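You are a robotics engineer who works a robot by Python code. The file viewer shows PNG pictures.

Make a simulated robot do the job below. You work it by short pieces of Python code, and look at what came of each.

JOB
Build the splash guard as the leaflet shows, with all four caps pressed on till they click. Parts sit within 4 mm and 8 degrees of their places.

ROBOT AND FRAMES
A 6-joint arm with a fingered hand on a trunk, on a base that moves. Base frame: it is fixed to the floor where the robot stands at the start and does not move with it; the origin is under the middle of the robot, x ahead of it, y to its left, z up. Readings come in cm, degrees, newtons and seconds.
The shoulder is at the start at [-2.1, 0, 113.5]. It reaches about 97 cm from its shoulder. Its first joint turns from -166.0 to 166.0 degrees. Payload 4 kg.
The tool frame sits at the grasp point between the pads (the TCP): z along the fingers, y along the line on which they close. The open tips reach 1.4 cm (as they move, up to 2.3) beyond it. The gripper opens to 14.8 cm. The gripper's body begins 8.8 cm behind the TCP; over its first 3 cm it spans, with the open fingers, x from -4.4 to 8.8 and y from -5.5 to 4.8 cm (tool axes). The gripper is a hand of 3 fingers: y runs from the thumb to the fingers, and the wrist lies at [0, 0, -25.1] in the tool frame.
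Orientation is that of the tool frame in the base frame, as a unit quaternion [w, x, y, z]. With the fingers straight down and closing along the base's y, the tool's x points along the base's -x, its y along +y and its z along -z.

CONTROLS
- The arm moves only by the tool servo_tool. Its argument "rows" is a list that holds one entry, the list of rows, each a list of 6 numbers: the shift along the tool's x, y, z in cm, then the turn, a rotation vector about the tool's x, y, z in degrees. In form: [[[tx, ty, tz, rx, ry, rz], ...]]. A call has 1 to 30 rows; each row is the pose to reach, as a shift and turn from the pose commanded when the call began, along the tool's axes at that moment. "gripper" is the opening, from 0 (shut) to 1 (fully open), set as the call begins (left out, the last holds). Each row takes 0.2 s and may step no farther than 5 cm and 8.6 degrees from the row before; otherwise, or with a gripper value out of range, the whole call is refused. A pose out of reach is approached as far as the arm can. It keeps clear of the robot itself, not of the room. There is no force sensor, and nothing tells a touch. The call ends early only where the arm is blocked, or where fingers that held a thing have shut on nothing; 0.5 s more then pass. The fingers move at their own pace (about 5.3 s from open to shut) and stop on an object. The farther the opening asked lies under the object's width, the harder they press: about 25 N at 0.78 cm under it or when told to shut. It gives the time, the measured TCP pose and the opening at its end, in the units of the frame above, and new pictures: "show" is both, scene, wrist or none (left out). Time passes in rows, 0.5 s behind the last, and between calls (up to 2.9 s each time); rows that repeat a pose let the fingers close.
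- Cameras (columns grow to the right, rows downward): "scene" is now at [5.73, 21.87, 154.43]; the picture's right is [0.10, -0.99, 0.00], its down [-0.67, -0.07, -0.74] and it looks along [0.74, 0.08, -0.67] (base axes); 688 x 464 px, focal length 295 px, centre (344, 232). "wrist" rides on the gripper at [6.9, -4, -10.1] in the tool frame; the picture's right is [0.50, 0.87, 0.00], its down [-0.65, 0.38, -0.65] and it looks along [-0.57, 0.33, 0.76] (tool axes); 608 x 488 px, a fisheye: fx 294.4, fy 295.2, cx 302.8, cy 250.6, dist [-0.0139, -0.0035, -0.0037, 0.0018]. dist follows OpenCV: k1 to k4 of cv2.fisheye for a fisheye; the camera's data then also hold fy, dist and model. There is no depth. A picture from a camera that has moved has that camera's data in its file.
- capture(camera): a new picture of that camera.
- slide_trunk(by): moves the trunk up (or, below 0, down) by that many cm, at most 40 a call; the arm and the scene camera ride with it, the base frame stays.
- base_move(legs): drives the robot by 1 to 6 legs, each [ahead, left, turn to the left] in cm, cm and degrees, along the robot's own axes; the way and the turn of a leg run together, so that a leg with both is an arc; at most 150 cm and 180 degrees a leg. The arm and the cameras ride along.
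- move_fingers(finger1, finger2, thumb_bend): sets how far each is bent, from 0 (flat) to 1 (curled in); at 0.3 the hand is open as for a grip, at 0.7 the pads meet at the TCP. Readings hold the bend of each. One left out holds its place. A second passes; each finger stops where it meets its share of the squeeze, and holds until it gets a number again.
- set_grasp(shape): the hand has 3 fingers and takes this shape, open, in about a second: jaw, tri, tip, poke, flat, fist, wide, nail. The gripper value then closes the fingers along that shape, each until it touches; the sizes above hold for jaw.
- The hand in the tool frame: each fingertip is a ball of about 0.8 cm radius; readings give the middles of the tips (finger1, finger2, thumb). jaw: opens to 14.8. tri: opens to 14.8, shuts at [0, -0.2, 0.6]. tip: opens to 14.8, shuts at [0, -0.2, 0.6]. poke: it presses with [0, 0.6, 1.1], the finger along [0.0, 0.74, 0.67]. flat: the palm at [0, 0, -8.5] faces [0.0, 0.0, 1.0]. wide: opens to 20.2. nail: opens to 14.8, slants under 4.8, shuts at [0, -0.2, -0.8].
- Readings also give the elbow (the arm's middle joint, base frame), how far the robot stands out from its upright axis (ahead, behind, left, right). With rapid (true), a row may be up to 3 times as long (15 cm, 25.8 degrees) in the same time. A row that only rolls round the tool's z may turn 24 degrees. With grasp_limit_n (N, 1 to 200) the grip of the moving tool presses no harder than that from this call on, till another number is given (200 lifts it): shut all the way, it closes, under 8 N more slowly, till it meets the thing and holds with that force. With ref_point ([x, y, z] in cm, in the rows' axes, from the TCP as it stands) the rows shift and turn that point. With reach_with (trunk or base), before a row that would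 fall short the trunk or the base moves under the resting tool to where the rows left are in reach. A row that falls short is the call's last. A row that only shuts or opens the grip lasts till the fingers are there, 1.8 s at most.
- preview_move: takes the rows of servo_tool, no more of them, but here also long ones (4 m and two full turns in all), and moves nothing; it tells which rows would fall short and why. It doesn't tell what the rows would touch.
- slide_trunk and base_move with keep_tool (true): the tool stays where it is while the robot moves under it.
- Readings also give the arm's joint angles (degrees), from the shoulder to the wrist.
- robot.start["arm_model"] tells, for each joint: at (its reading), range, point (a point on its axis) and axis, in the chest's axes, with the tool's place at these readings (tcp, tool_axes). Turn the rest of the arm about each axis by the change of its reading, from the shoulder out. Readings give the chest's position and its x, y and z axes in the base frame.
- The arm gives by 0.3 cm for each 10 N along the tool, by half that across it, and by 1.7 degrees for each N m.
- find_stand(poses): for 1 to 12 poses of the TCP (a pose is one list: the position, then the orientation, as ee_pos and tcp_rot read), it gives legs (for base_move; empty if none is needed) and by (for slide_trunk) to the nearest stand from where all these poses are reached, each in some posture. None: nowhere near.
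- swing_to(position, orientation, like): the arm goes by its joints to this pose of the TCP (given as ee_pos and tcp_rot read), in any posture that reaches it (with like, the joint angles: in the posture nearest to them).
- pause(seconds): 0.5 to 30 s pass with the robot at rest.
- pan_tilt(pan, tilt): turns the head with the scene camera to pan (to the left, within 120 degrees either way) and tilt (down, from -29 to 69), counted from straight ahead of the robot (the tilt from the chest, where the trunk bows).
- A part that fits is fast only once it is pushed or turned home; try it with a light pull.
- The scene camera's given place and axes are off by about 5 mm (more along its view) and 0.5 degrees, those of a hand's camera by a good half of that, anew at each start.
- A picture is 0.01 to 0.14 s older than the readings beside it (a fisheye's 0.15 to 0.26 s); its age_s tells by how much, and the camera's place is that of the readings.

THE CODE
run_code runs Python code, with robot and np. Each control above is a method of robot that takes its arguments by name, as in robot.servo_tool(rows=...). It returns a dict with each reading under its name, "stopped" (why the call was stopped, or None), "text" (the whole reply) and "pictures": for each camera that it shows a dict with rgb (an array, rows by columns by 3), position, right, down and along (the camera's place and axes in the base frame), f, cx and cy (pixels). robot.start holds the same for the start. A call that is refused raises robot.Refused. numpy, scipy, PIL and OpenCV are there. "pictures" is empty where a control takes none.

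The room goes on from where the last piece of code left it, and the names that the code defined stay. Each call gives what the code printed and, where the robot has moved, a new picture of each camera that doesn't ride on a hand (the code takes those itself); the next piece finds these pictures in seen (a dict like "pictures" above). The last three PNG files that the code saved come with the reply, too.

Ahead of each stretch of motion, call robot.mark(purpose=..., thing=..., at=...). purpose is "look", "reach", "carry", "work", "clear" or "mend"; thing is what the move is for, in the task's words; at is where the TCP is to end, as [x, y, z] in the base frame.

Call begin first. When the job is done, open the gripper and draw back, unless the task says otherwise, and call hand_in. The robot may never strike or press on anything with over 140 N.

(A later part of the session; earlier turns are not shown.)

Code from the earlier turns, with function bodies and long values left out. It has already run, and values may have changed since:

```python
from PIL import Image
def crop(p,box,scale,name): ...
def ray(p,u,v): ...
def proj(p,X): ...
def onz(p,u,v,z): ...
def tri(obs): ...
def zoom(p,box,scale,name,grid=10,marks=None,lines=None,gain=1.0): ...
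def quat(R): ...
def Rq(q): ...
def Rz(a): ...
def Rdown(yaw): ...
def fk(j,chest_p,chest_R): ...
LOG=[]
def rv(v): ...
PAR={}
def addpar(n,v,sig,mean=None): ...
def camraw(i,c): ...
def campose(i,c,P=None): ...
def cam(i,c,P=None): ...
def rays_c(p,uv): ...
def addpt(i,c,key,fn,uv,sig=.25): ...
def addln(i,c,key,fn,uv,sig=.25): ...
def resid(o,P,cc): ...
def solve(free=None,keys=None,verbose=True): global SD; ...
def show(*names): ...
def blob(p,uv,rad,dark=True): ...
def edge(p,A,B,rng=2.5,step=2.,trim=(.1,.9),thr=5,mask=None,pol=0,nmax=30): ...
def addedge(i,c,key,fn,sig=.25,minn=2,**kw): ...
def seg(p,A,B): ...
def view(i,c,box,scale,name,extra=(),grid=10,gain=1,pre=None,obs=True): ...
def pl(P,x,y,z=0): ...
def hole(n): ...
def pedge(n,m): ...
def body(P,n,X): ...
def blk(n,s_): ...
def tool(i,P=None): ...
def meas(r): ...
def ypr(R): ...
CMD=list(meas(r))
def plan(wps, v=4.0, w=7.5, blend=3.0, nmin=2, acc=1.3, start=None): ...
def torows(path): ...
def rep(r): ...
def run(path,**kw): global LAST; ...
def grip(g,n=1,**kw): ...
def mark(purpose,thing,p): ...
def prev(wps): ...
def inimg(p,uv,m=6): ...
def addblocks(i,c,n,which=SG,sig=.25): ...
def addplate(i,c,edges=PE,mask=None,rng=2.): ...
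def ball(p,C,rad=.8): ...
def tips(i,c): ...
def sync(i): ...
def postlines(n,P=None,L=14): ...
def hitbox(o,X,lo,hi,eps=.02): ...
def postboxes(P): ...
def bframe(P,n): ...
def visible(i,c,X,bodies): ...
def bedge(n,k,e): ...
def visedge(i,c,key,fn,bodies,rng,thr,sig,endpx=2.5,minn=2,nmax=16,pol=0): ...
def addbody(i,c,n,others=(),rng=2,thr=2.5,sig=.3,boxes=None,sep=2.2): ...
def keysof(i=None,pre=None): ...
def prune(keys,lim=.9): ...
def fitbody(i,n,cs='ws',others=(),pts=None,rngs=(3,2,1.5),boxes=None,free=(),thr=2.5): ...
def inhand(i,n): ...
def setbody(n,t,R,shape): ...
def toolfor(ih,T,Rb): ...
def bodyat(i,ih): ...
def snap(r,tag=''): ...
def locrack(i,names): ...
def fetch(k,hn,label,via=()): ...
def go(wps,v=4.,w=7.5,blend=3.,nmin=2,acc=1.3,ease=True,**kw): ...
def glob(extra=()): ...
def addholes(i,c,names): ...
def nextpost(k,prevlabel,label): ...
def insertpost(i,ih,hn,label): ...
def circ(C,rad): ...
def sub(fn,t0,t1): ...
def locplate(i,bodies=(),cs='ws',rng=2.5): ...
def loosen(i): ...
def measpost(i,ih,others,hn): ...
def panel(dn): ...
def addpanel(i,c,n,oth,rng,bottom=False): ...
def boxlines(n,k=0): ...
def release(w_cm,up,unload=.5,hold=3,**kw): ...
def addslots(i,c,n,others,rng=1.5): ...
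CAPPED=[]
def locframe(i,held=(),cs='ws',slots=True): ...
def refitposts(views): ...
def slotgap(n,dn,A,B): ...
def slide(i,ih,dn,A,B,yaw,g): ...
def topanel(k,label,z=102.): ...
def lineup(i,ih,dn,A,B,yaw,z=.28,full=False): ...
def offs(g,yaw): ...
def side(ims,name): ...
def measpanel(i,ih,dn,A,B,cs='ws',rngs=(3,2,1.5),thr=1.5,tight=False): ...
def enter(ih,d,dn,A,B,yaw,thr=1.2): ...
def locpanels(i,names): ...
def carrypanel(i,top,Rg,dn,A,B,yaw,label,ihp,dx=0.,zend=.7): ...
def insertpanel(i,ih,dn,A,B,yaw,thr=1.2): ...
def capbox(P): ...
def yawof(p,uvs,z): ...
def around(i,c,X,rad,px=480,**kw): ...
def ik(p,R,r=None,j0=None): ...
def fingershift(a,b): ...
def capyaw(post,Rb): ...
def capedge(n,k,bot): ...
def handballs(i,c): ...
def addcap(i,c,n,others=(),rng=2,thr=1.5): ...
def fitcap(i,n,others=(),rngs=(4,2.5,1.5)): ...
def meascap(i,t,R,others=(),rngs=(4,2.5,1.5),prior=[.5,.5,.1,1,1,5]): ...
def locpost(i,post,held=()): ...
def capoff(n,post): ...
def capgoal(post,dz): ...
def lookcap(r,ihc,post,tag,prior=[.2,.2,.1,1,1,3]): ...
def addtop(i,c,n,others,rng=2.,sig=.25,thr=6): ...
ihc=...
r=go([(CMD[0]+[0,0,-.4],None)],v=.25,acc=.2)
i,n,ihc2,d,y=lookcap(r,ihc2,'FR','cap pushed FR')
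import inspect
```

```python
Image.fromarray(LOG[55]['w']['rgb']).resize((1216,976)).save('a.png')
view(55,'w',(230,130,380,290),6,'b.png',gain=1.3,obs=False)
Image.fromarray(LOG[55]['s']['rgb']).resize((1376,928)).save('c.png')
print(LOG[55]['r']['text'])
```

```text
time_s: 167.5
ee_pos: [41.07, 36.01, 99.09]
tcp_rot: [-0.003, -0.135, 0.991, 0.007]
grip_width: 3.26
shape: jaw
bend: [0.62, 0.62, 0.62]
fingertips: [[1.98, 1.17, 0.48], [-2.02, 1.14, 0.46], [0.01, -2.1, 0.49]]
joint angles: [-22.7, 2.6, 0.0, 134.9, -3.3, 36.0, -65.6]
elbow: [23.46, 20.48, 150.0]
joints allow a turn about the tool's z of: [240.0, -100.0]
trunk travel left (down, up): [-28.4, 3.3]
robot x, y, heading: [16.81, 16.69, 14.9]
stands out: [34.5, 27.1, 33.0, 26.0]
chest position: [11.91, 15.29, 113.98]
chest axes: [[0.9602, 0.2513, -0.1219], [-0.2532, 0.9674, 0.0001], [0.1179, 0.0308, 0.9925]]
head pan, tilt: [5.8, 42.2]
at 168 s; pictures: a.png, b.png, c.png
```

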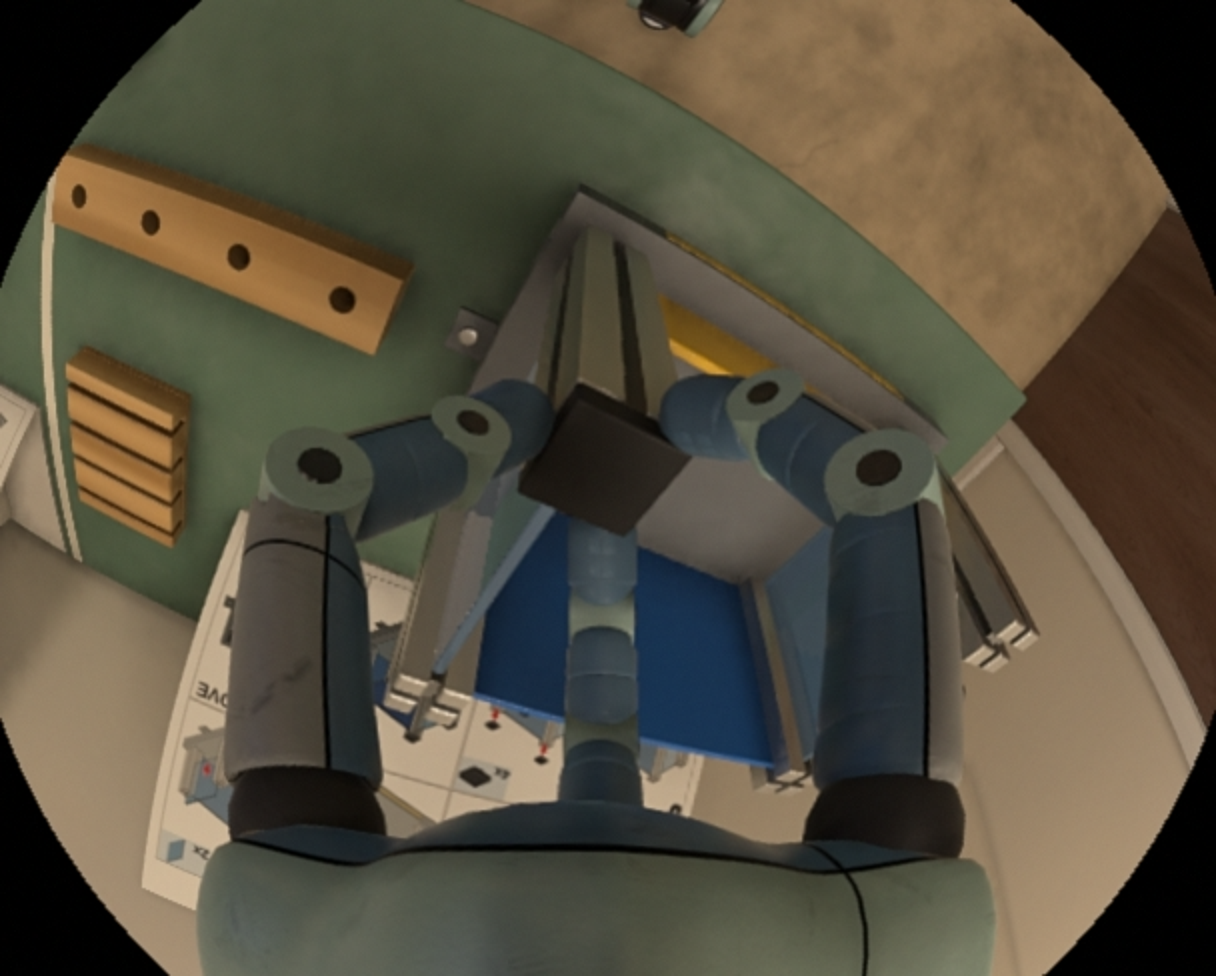

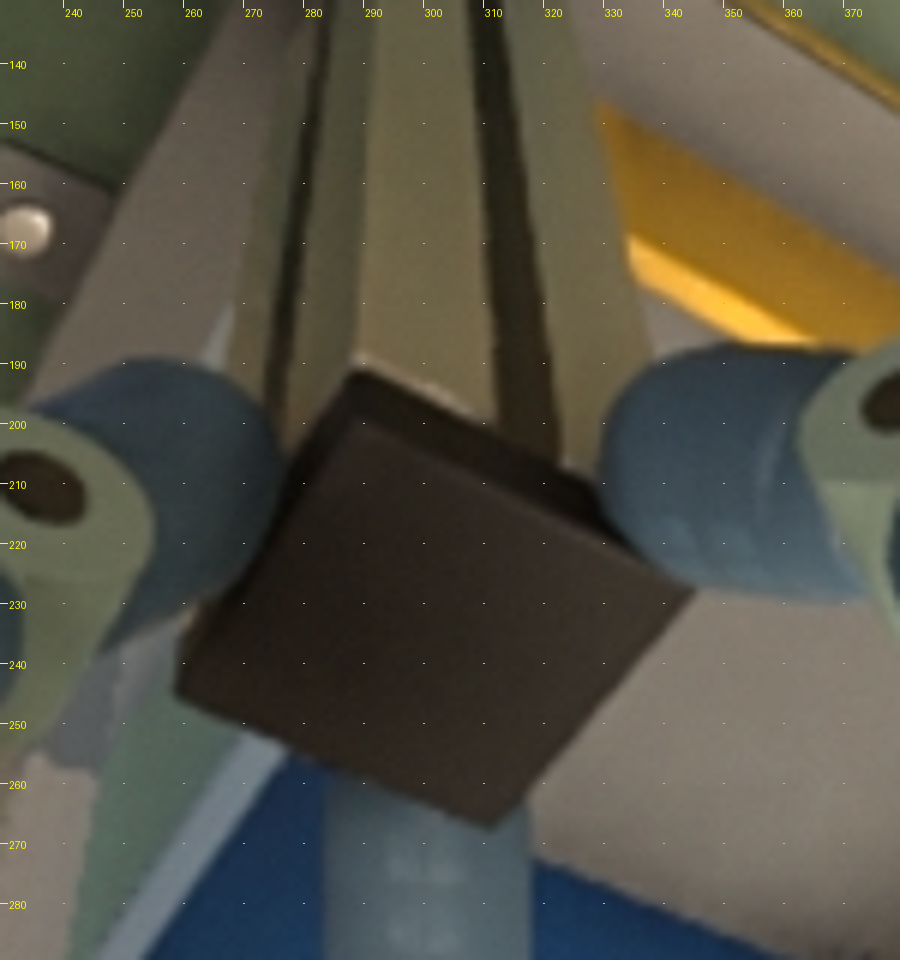

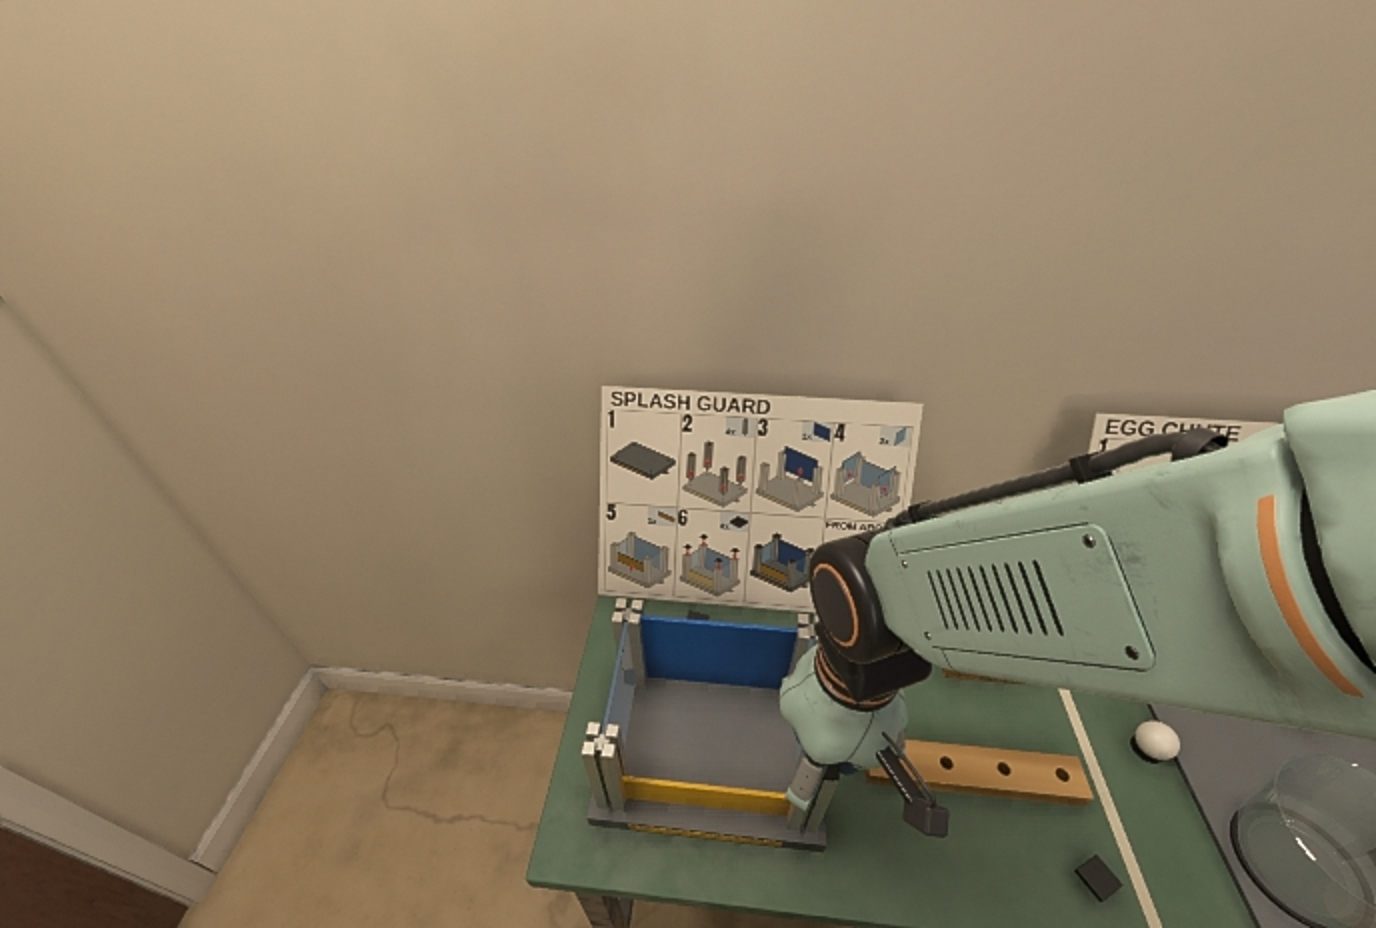

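```python
G=capgoal('FR',0); print(G)
R=CMD[1]
top=np.array([CMD[0][0],CMD[0][1],101.1])
mark('work','cap on front-right post',top-[0,0,2])
r=release(4.2,[(top,Rdown(0.6))],unload=.3,hold=2)
r=grip(0,n=1,grasp_limit_n=25)
i=snap(r,'shut over cap FR')
view(i,'w',(230,130,380,290),6,'a.png',gain=1.3,obs=False)
```

```text
[48.95 24.19 98.84]
t 169.0 stop None | tcp [ 49.06  24.16 101.08] rot [0.04 0.34 0.71] | cmd-meas [-0.19  0.    0.02] | w 4.32 bend [0.59, 0.59, 0.58] tips [[2.47, 1.41, 0.55], [-2.52, 1.33, 0.51], [-0.01, -2.8, 0.49]] | j [-23.3, 0.2, 0.0, 133.5, -3.9, 40.1, -64.8]
t 170.7 stop None | tcp [ 49.05  24.16 101.07] rot [0.04 0.34 0.83] | cmd-meas [-0.18 -0.    0.03] | w 0.01 bend [0.7, 0.69, 0.7] tips [[0.62, 0.42, 0.67], [-0.72, 0.38, 0.69], [0.05, -0.53, 0.68]] | j [-23.3, 0.2, 0.0, 133.6, -3.9, 40.1, -64.8]
snap 56 shut over cap FR
at 171 s; pictures: scene, a.png
```

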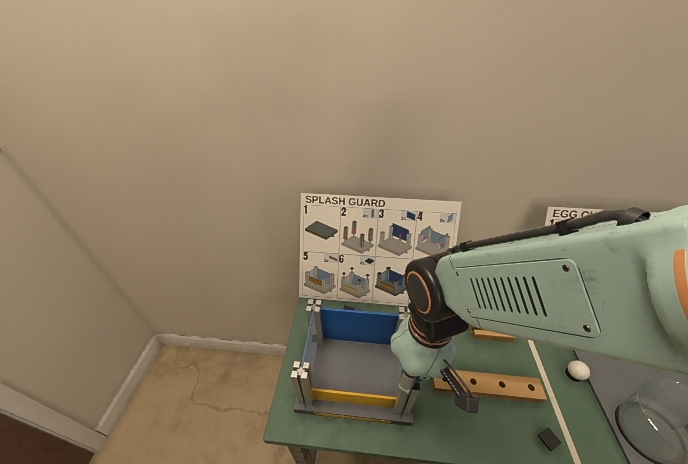

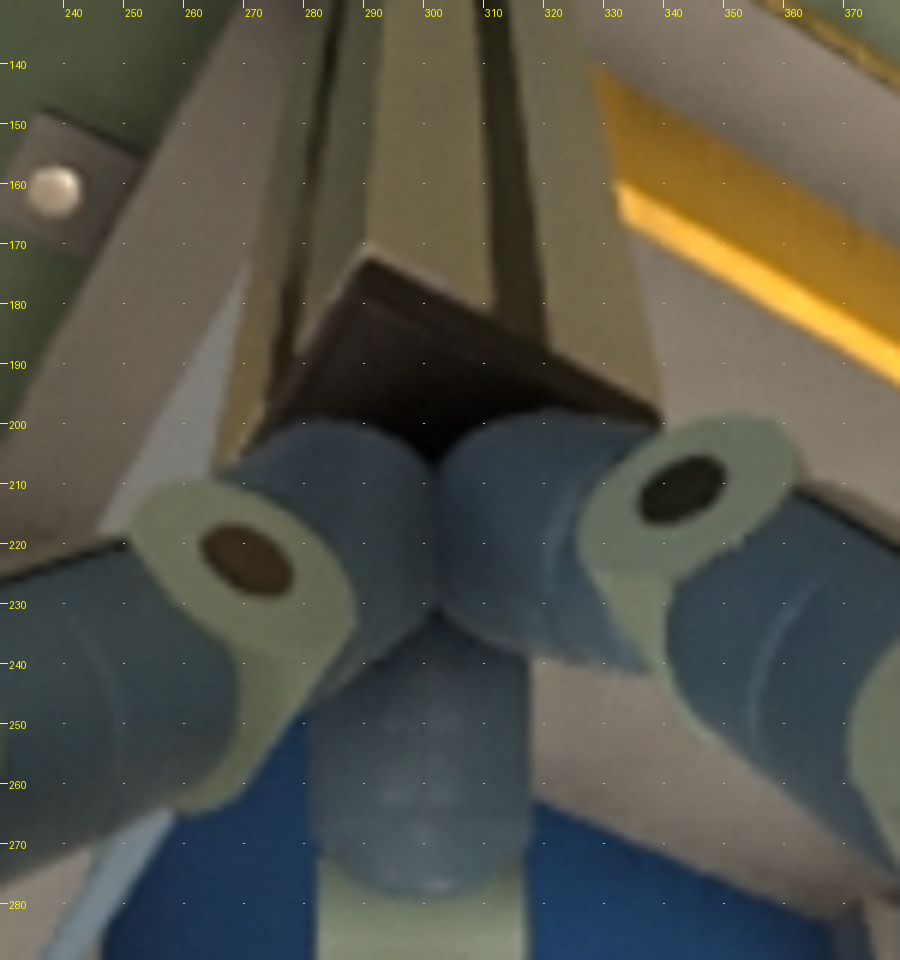

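```python
r=go([([48.85,24.2,99.25],None)],v=.45,nmin=4)
i=snap(r,'press cap FR')
a=view(56,'w',(260,150,350,230),8,None,gain=1.5,obs=False); b=view(i,'w',(260,157,350,237),8,None,gain=1.5,obs=False)
side([a,b],'a.png')
```

```text
t 172.1 stop None | tcp [ 48.96  24.19 100.62] rot [ 0.1  -0.13  0.71] | cmd-meas [-0.11  0.01 -1.37] | w 0.01 bend [0.71, 0.71, 0.7] tips [[0.54, 0.39, 0.49], [-0.45, 0.45, 0.53], [-0.01, -0.44, 0.54]] | j [-23.4, 0.8, 0.0, 133.9, -4.3, 38.9, -64.3]
snap 57 press cap FR
at 172 s; pictures: scene, a.png
```

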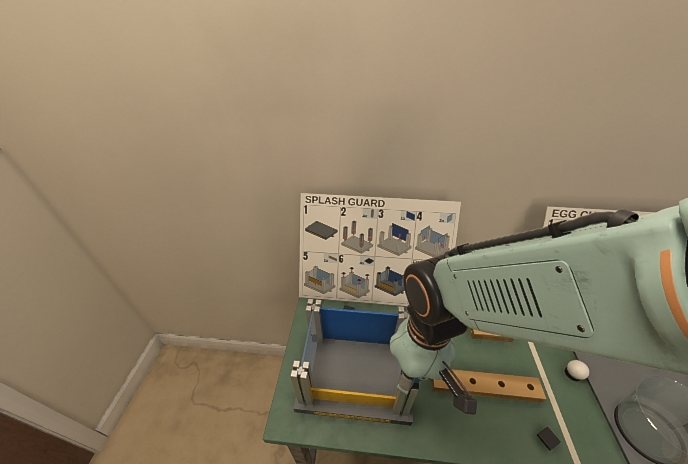

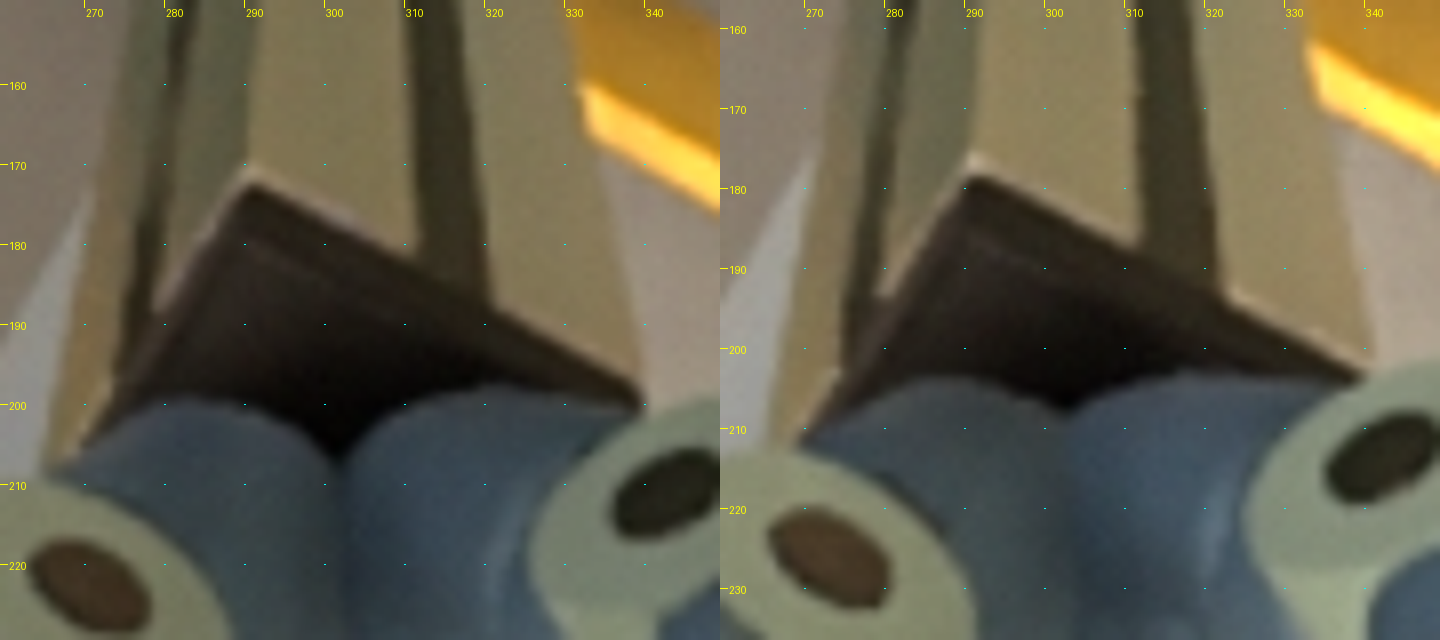

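```python
for i in (56,57):
    loosen(i); n='c%dv'%i; setbody(n,capgoal('FR',0.1),Rz(0.6),capbox)
    locpost(i,'FR',[n]); print(i,'tool',tool(i)[0],ypr(tool(i)[1]))
```

```text
pruned 1 of 35
rms px 0.355 median 0.191 n 239
vw56 [-0.15  0.1  -0.1  -0.05  0.09  0.12] +- [0.02 0.01 0.02 0.04 0.04 0.03]
56 tool [ 48.92  24.21 101.02] [0.04 0.44 0.76]
pruned 0 of 35
rms px 0.361 median 0.168 n 244
vw57 [-0.21 -0.17 -0.07  0.02 -0.01  0.06] +- [0.02 0.01 0.02 0.04 0.04 0.03]
57 tool [ 48.83  24.14 100.57] [0.13 0.   0.75]
at 172 s; pictures: none, as the robot has not moved
```

```python
print(PAR['dcap'],PAR['fcap'])
ims=[]
for i,box in ((55,(255,175,325,245)),(56,(260,157,330,227)),(57,(260,163,330,233))):
    setbody('tmp',capgoal('FR',0),Rz(0.6),capbox)
    ims.append(view(i,'w',box,8,None,gain=1.6,obs=False,extra=postlines('FR')+boxlines('tmp')))
side(ims,'a.png')
ims=[]
for i in (52,53,54):
    print(i,LOG[i]['tag'],tool(i)[0])
    ims.append(view(i,'w',(255,165,325,235),8,None,gain=1.6,obs=False))
side(ims,'b.png')
```

```text
[1.46 0.6 ] [1.47 1.53 0.6 ]
52 cap over FR [ 48.7   24.25 101.08]
53 cap at FR [ 48.94  24.16 100.  ]
54 cap entering FR [48.89 24.18 99.26]
at 172 s; pictures: a.png, b.png
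```

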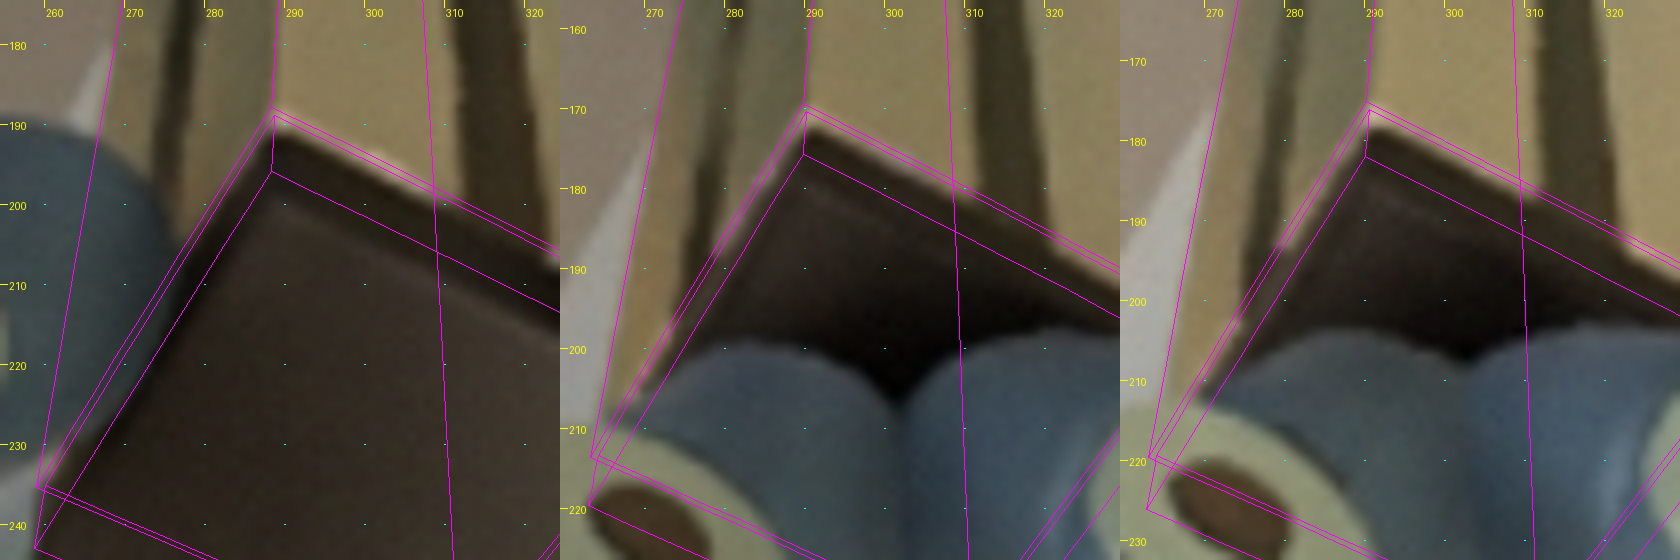

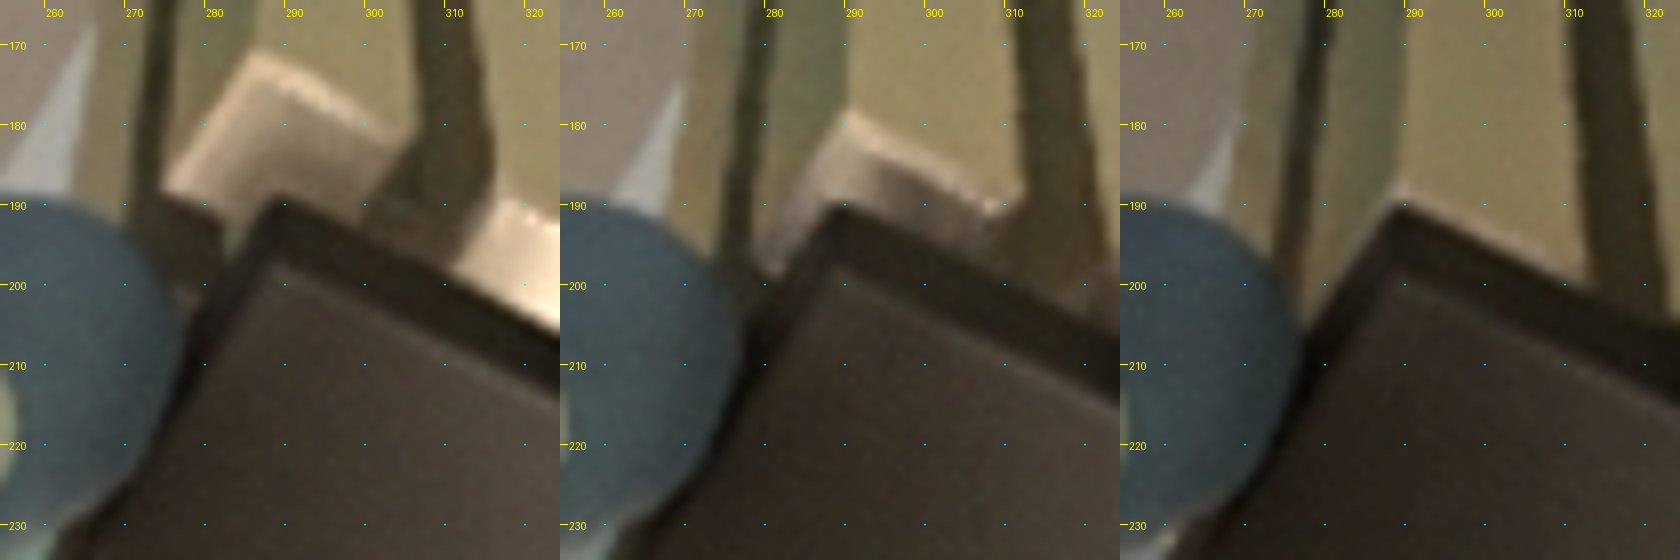

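```python
def regrip(xy,z=99.2,lim=7):
    R=CMD[1]; zs=[100.2,100.8,101.0,101.1,101.1,101.0,100.7,100.2,99.65,z+.1,z]
    p0=CMD[0][:2].copy(); xy=np.array(xy,float)
    r=run([(np.array([*(p0+(xy-p0)*min(1,max(0,(k-1)/4))),zz]),R) for k,zz in enumerate(zs)],gripper=4.2/14.8)
    return r
mark('work','cap on front-right post',[48.87,24.17,99.7])
r=regrip([48.87,24.17])
i=snap(r,'around cap FR')
r=go([(CMD[0]+[0,0,.02],None)],nmin=2,ease=False,gripper=0,grasp_limit_n=9)
i1=snap(r,'grip cap FR')
r=go([(CMD[0]+[0,0,.45],None)],v=.2,nmin=3)
i2=snap(r,'pull cap FR')
side([view(k,'w',(240,150,360,280),4.5,None,gain=1.5,obs=False) for k in (i,i1,i2)],'a.png')
side([view(k,'w',(260,80,340,150),9,None,gain=1.5,obs=False) for k in (i1,i2)],'b.png')
```

```text
t 174.5 stop None | tcp [48.91 24.1  99.17] rot [0.16 0.33 0.71] | cmd-meas [-0.04  0.07  0.03] | w 4.22 bend [0.59, 0.59, 0.59] tips [[2.54, 1.51, 0.52], [-2.48, 1.47, 0.6], [0.06, -2.83, 0.65]] | j [-23.1, 2.6, 0.0, 134.7, -4.2, 36.6, -64.6]
snap 58 around cap FR
t 175.9 stop None | tcp [48.9  24.11 99.13] rot [0.16 0.33 0.83] | cmd-meas [-0.03  0.06  0.09] | w 2.9 bend [0.62, 0.62, 0.63] tips [[1.96, 1.14, 0.56], [-1.92, 1.13, 0.62], [-0.03, -1.95, 0.49]] | j [-23.1, 2.6, 0.0, 134.8, -4.2, 36.4, -64.6]
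snap 59 grip cap FR
t 176.9 stop None | tcp [48.98 24.14 99.65] rot [0.16 0.33 0.83] | cmd-meas [-0.11  0.03  0.02] | w 2.9 bend [0.62, 0.62, 0.63] tips [[1.96, 1.14, 0.56], [-1.92, 1.13, 0.62], [-0.03, -1.95, 0.49]] | j [-23.1, 2.0, 0.0, 134.5, -4.1, 37.3, -64.7]
snap 60 pull cap FR
at 177 s; pictures: scene, a.png, b.png
```

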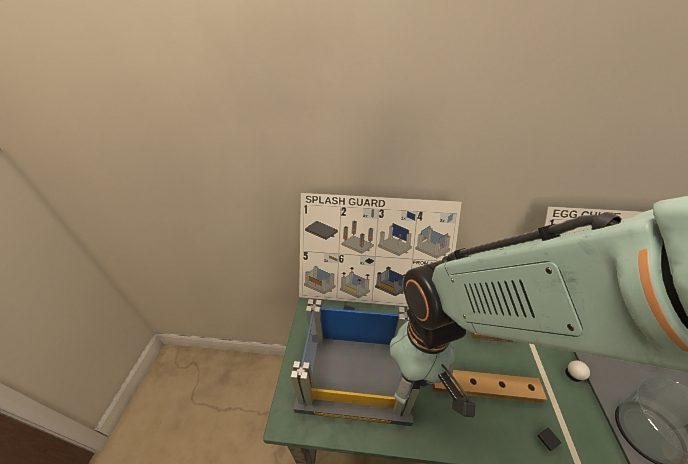

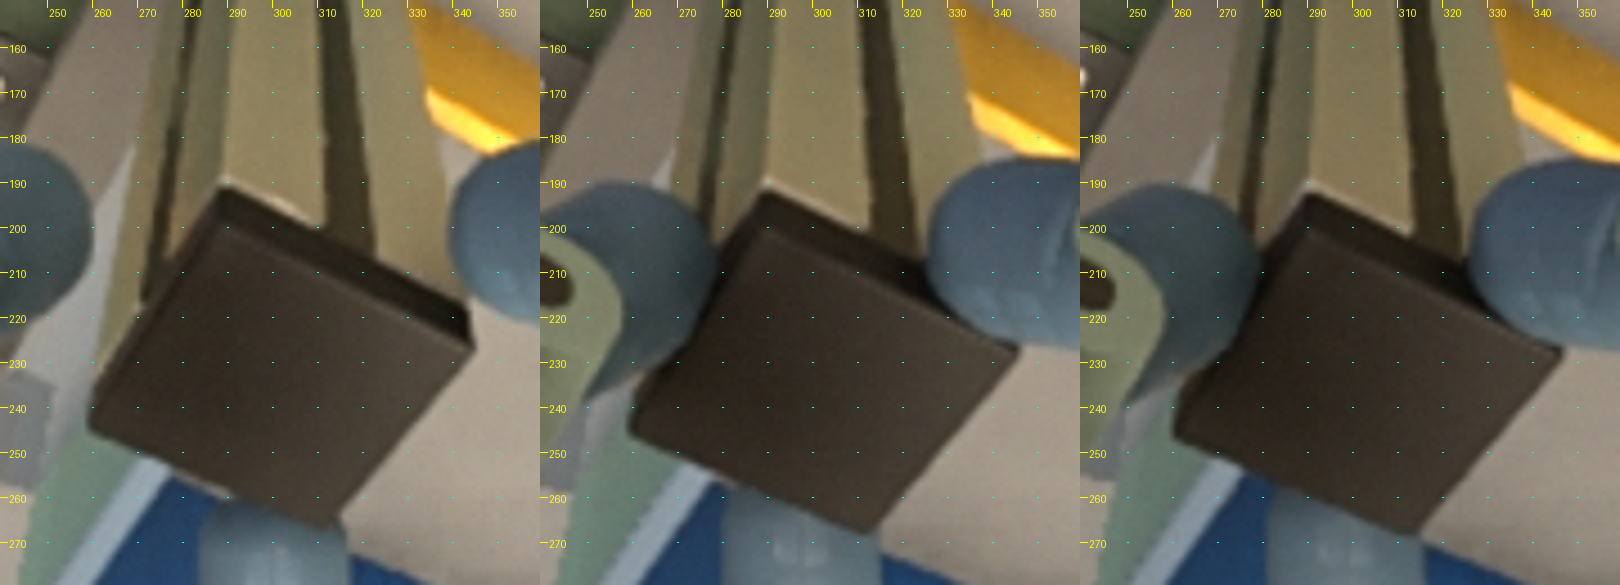

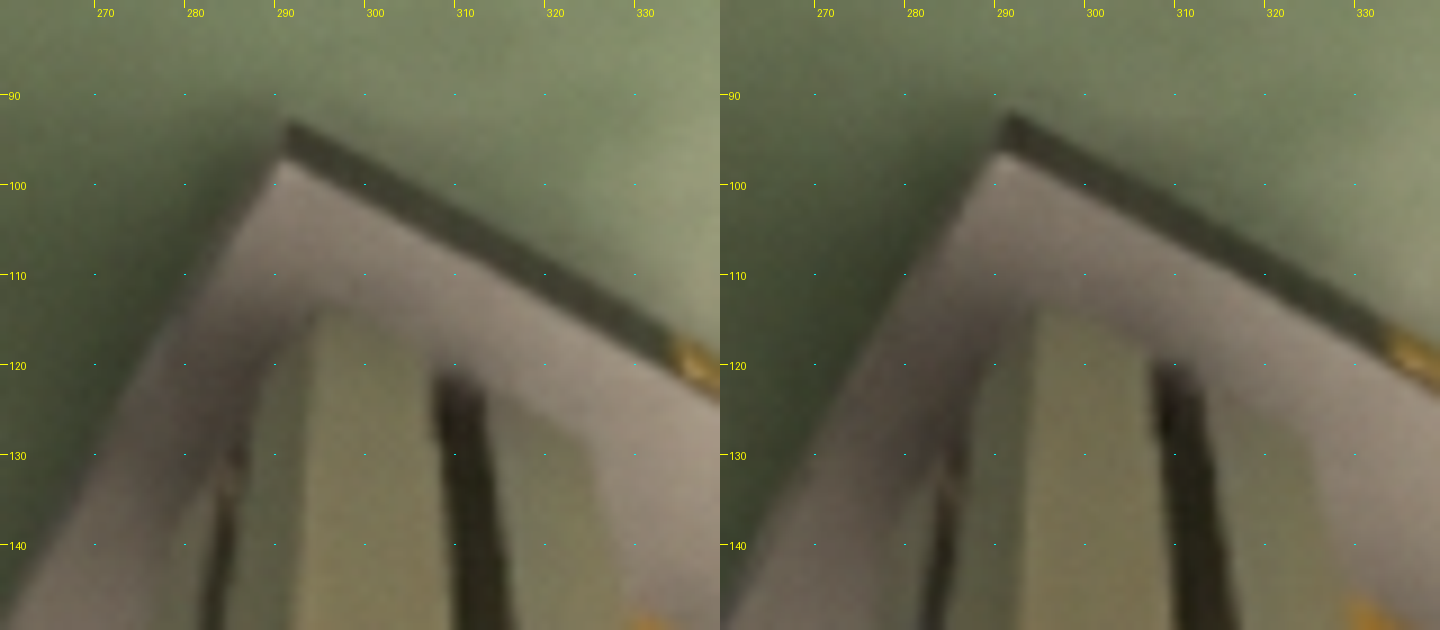

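```python
r=go([(CMD[0]+[0,0,-.08],None)],v=.1,nmin=3,gripper=0,grasp_limit_n=2.5)
i3=snap(r,'soft hold cap FR')
side([view(k,'w',(240,150,360,280),6,None,gain=1.5,obs=False) for k in (i2,i3)],'a.png')
side([view(k,'w',(260,80,340,150),7,None,gain=1.5,obs=False) for k in (i1,i2,i3)],'b.png')
```

```text
t 178.2 stop None | tcp [48.89 24.08 99.65] rot [0.16 0.33 0.71] | cmd-meas [-0.02  0.09 -0.06] | w 3.06 bend [0.61, 0.61, 0.62] tips [[2.11, 1.14, 0.55], [-2.07, 1.18, 0.58], [0.05, -2.11, 0.48]] | j [-23.1, 2.1, 0.0, 134.5, -4.2, 37.2, -64.6]
snap 61 soft hold cap FR
at 178 s; pictures: scene, a.png, b.png
```

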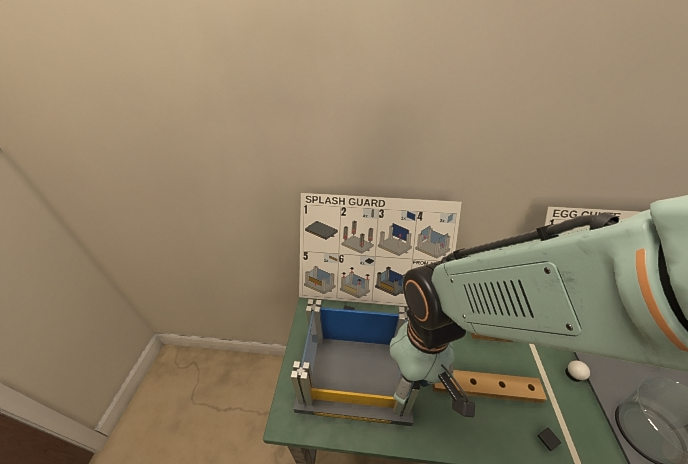

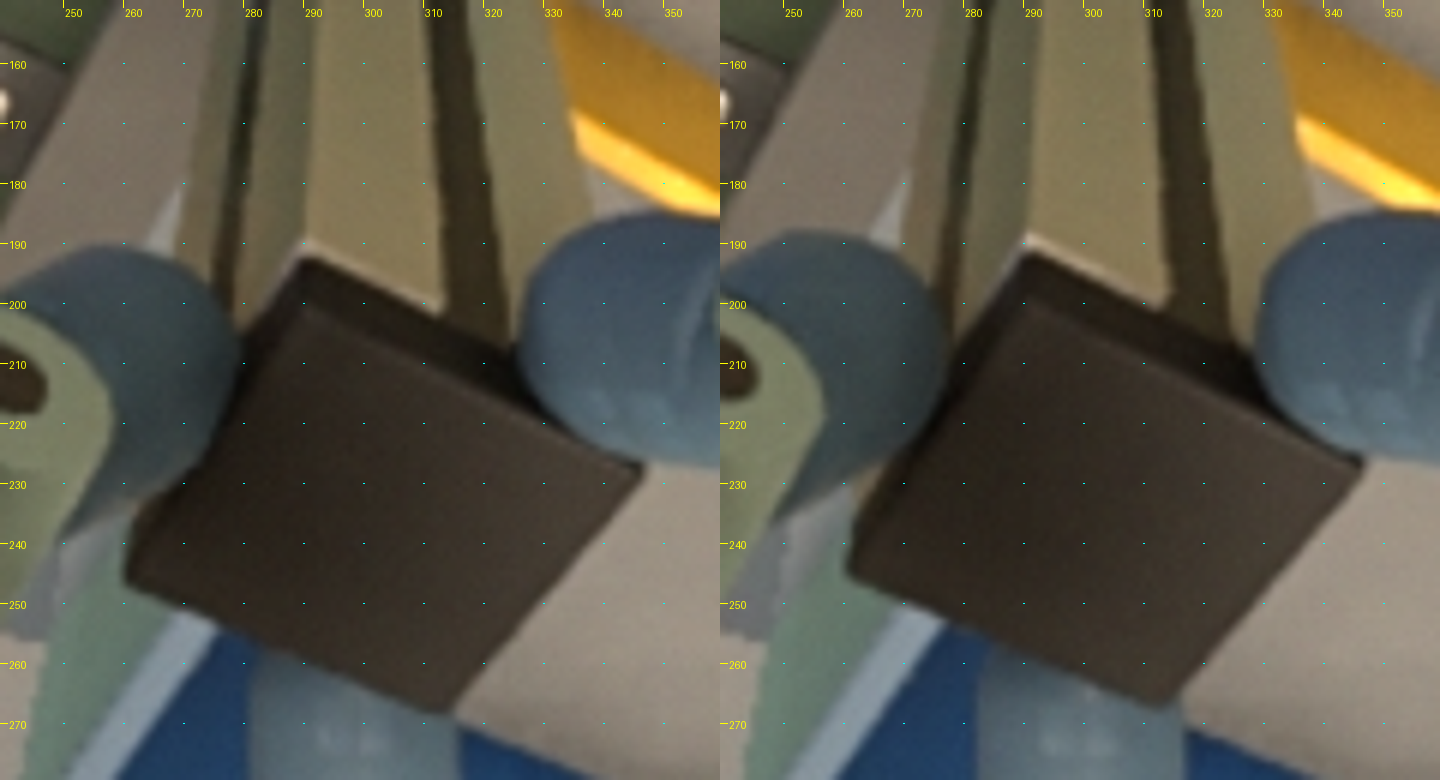

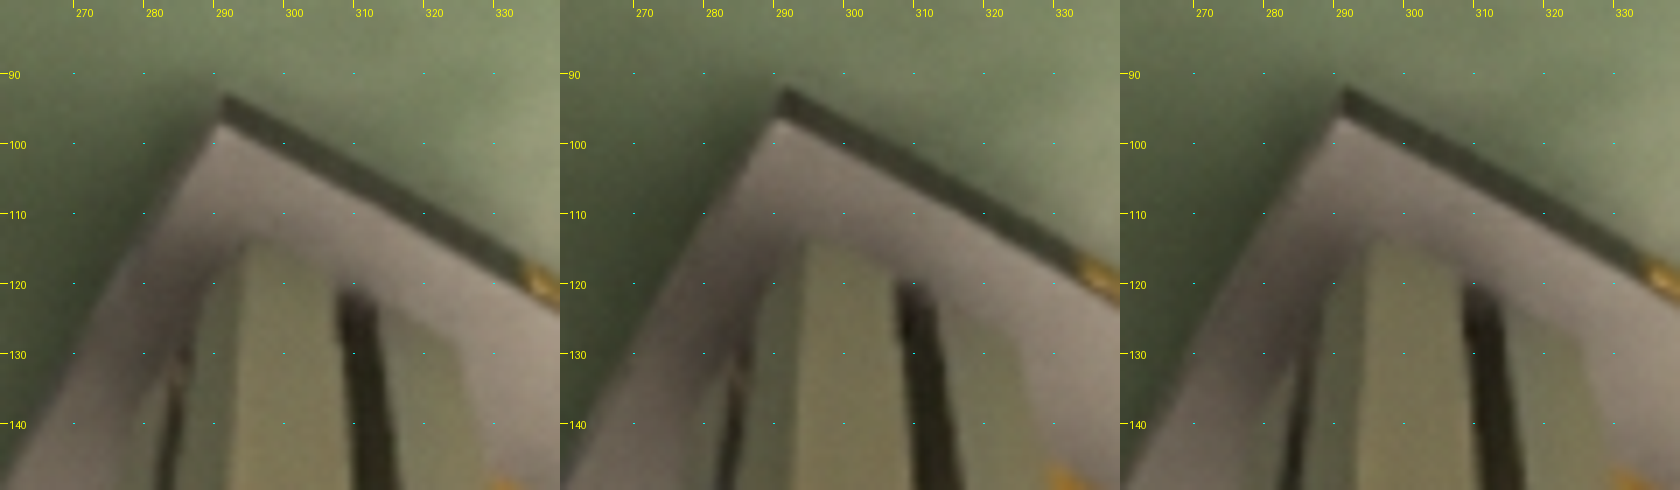

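```python
CAPPED.append('FR'); setbody('capFR',capgoal('FR',0.15),Rz(0.6),capbox)
OFFC=np.array([-.03,-.1,.30])
c3=np.array([46.98,-5.47,83.17]); Rc3=Rdown(-57.7); g3=c3-Rc3@OFFC
wps=[([48.87,24.1,102.],None),([47.6,4.,98.],Rdown(-38)),(g3+[0,0,7],Rc3),(g3+[0,0,2.5],Rc3)]
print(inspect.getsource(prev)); prev(wps)
r=go([([48.87,24.17,99.1],None)],v=.25,nmin=2,ease=False)
mark('reach','second cap',g3)
path=[(CMD[0]+[0,0,.05],CMD[1]),(CMD[0]+[0,0,.1],CMD[1])]+plan(wps,v=3.5,start=(CMD[0]+[0,0,.1],CMD[1]))
pe,Re=path[-1]; path=path[:-1]+[(pe+.12*(path[-2][0]-pe),Re),(pe,Re)]
print(np.round([p for p,_ in path[:8]],2))
```

```text
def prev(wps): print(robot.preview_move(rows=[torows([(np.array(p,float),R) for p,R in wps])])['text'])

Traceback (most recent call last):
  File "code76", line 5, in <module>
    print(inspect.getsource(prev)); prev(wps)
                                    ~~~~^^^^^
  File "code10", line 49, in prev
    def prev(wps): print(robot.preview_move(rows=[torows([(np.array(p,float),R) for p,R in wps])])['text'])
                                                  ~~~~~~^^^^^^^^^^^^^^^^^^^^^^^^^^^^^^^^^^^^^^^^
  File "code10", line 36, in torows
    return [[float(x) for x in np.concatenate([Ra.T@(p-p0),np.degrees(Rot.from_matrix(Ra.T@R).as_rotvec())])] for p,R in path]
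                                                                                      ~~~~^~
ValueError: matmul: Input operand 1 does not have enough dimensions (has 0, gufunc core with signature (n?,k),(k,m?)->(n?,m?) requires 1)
at 178 s; pictures: none, as the robot has not moved
```

```python
def leave(wps,w_cm=5.2,v=3.5,hold=2,**kw):
    p0=CMD[0].copy()
    path=[(p0+[0,0,.05*(k+1)],CMD[1]) for k in range(hold)]+plan(wps,v=v,start=(p0+[0,0,.05*hold],CMD[1]),**kw)
    pe,Re=path[-1]; path=path[:-1]+[(pe+.12*(path[-2][0]-pe),Re),(pe,Re)]
    return run(path,gripper=w_cm/14.8,grasp_limit_n=9)
wps=[([48.87,24.1,102.5],CMD[1]),([47.6,4.,99.],Rdown(-38)),(g3+[0,0,7],Rc3),(g3+[0,0,2.5],Rc3)]
prev(wps)
r=go([([48.87,24.17,99.1],None)],v=.25,nmin=2,ease=False)
mark('reach','second cap',g3)
r=leave(wps)
i=snap(r,'hover c3'); loosen(i)
n,ih=meascap(i,c3,Rz(32.3),rngs=(10,6,3,2,1.5),prior=[.5,.5,.15,.05,.05,2])
view(i,'w',(200,110,400,310),4.5,'a.png',gain=1.3)
```

```text
every row is in reach
fingertips at the last pose, as now bent (base frame): [[46.1, 9.1, 85.3], [49.2, 6.3, 85.3], [45.4, 5.3, 85.4]]
t 179.3 stop None | tcp [48.9  24.17 99.19] rot [0.16 0.33 0.83] | cmd-meas [-0.03 -0.   -0.09] | w 2.89 bend [0.62, 0.61, 0.63] tips [[2.2, 1.08, 0.52], [-2.03, 1.15, 0.61], [-0.07, -2.07, 0.63]] | j [-23.1, 2.6, 0.0, 134.8, -4.2, 36.4, -64.5]
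t 184.0 stop None | tcp [47.15 -5.42 85.96] rot [ -0.28   0.2  -57.62] | cmd-meas [-0.1   0.03  0.01] | w 5.18 bend [0.56, 0.56, 0.56] tips [[2.97, 1.71, 0.67], [-2.88, 1.61, 0.62], [-0.04, -3.39, 0.58]] | j [30.4, 24.2, 0.0, 137.0, 14.5, 13.1, -76.9]
snap 62 hover c3
Traceback (most recent call last):
  File "code77", line 12, in <module>
    n,ih=meascap(i,c3,Rz(32.3),rngs=(10,6,3,2,1.5),prior=[.5,.5,.15,.05,.05,2])
         ~~~~~~~^^^^^^^^^^^^^^^^^^^^^^^^^^^^^^^^^^^^^^^^^^^^^^^^^^^^^^^^^^^^^^^
  File "code63", line 35, in meascap
    fitcap(i,n,others,rngs); ih=inhand(i,n); print('cap in hand',ih[0],ypr(Rdown(0)@ih[1]@R0)); return n,ih
    ~~~~~~^^^^^^^^^^^^^^^^^
  File "code63", line 22, in fitcap
    for g in rngs: addcap(i,'w',n,others,g); solve([n],keysof(i,n+'_e'),verbose=False)
                                             ~~~~~^^^^^^^^^^^^^^^^^^^^^^^^^^^^^^^^^^^^
  File "code8", line 58, in solve
    cc={}; r0=np.concatenate([resid(OBS[k],PAR,cc) for k in keys]); sg=np.concatenate([np.full(rs[k].stop-rs[k].start,OBS[k]['sig']) for k in keys])
              ~~~~~~~~~~~~~~^^^^^^^^^^^^^^^^^^^^^^^^^^^^^^^^^^^^^^
ValueError: need at least one array to concatenate
at 184 s; pictures: scene
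```

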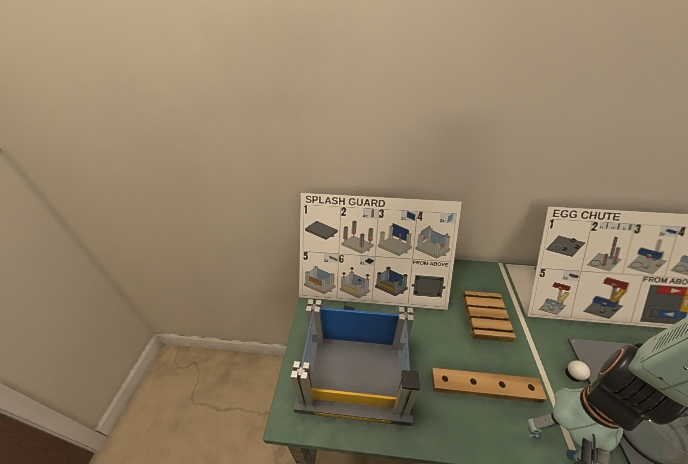

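```python
setbody('tmp',c3,Rz(32.3),capbox)
view(i,'w',(200,110,400,310),4.5,'a.png',gain=1.3,extra=boxlines('tmp'))
Image.fromarray(LOG[i]['w']['rgb']).resize((1216,976)).save('b.png')
view(i,'s',(270,285,440,435),6,'c.png',gain=1.2)
```

```text
at 184 s; pictures: a.png, b.png, c.png
```

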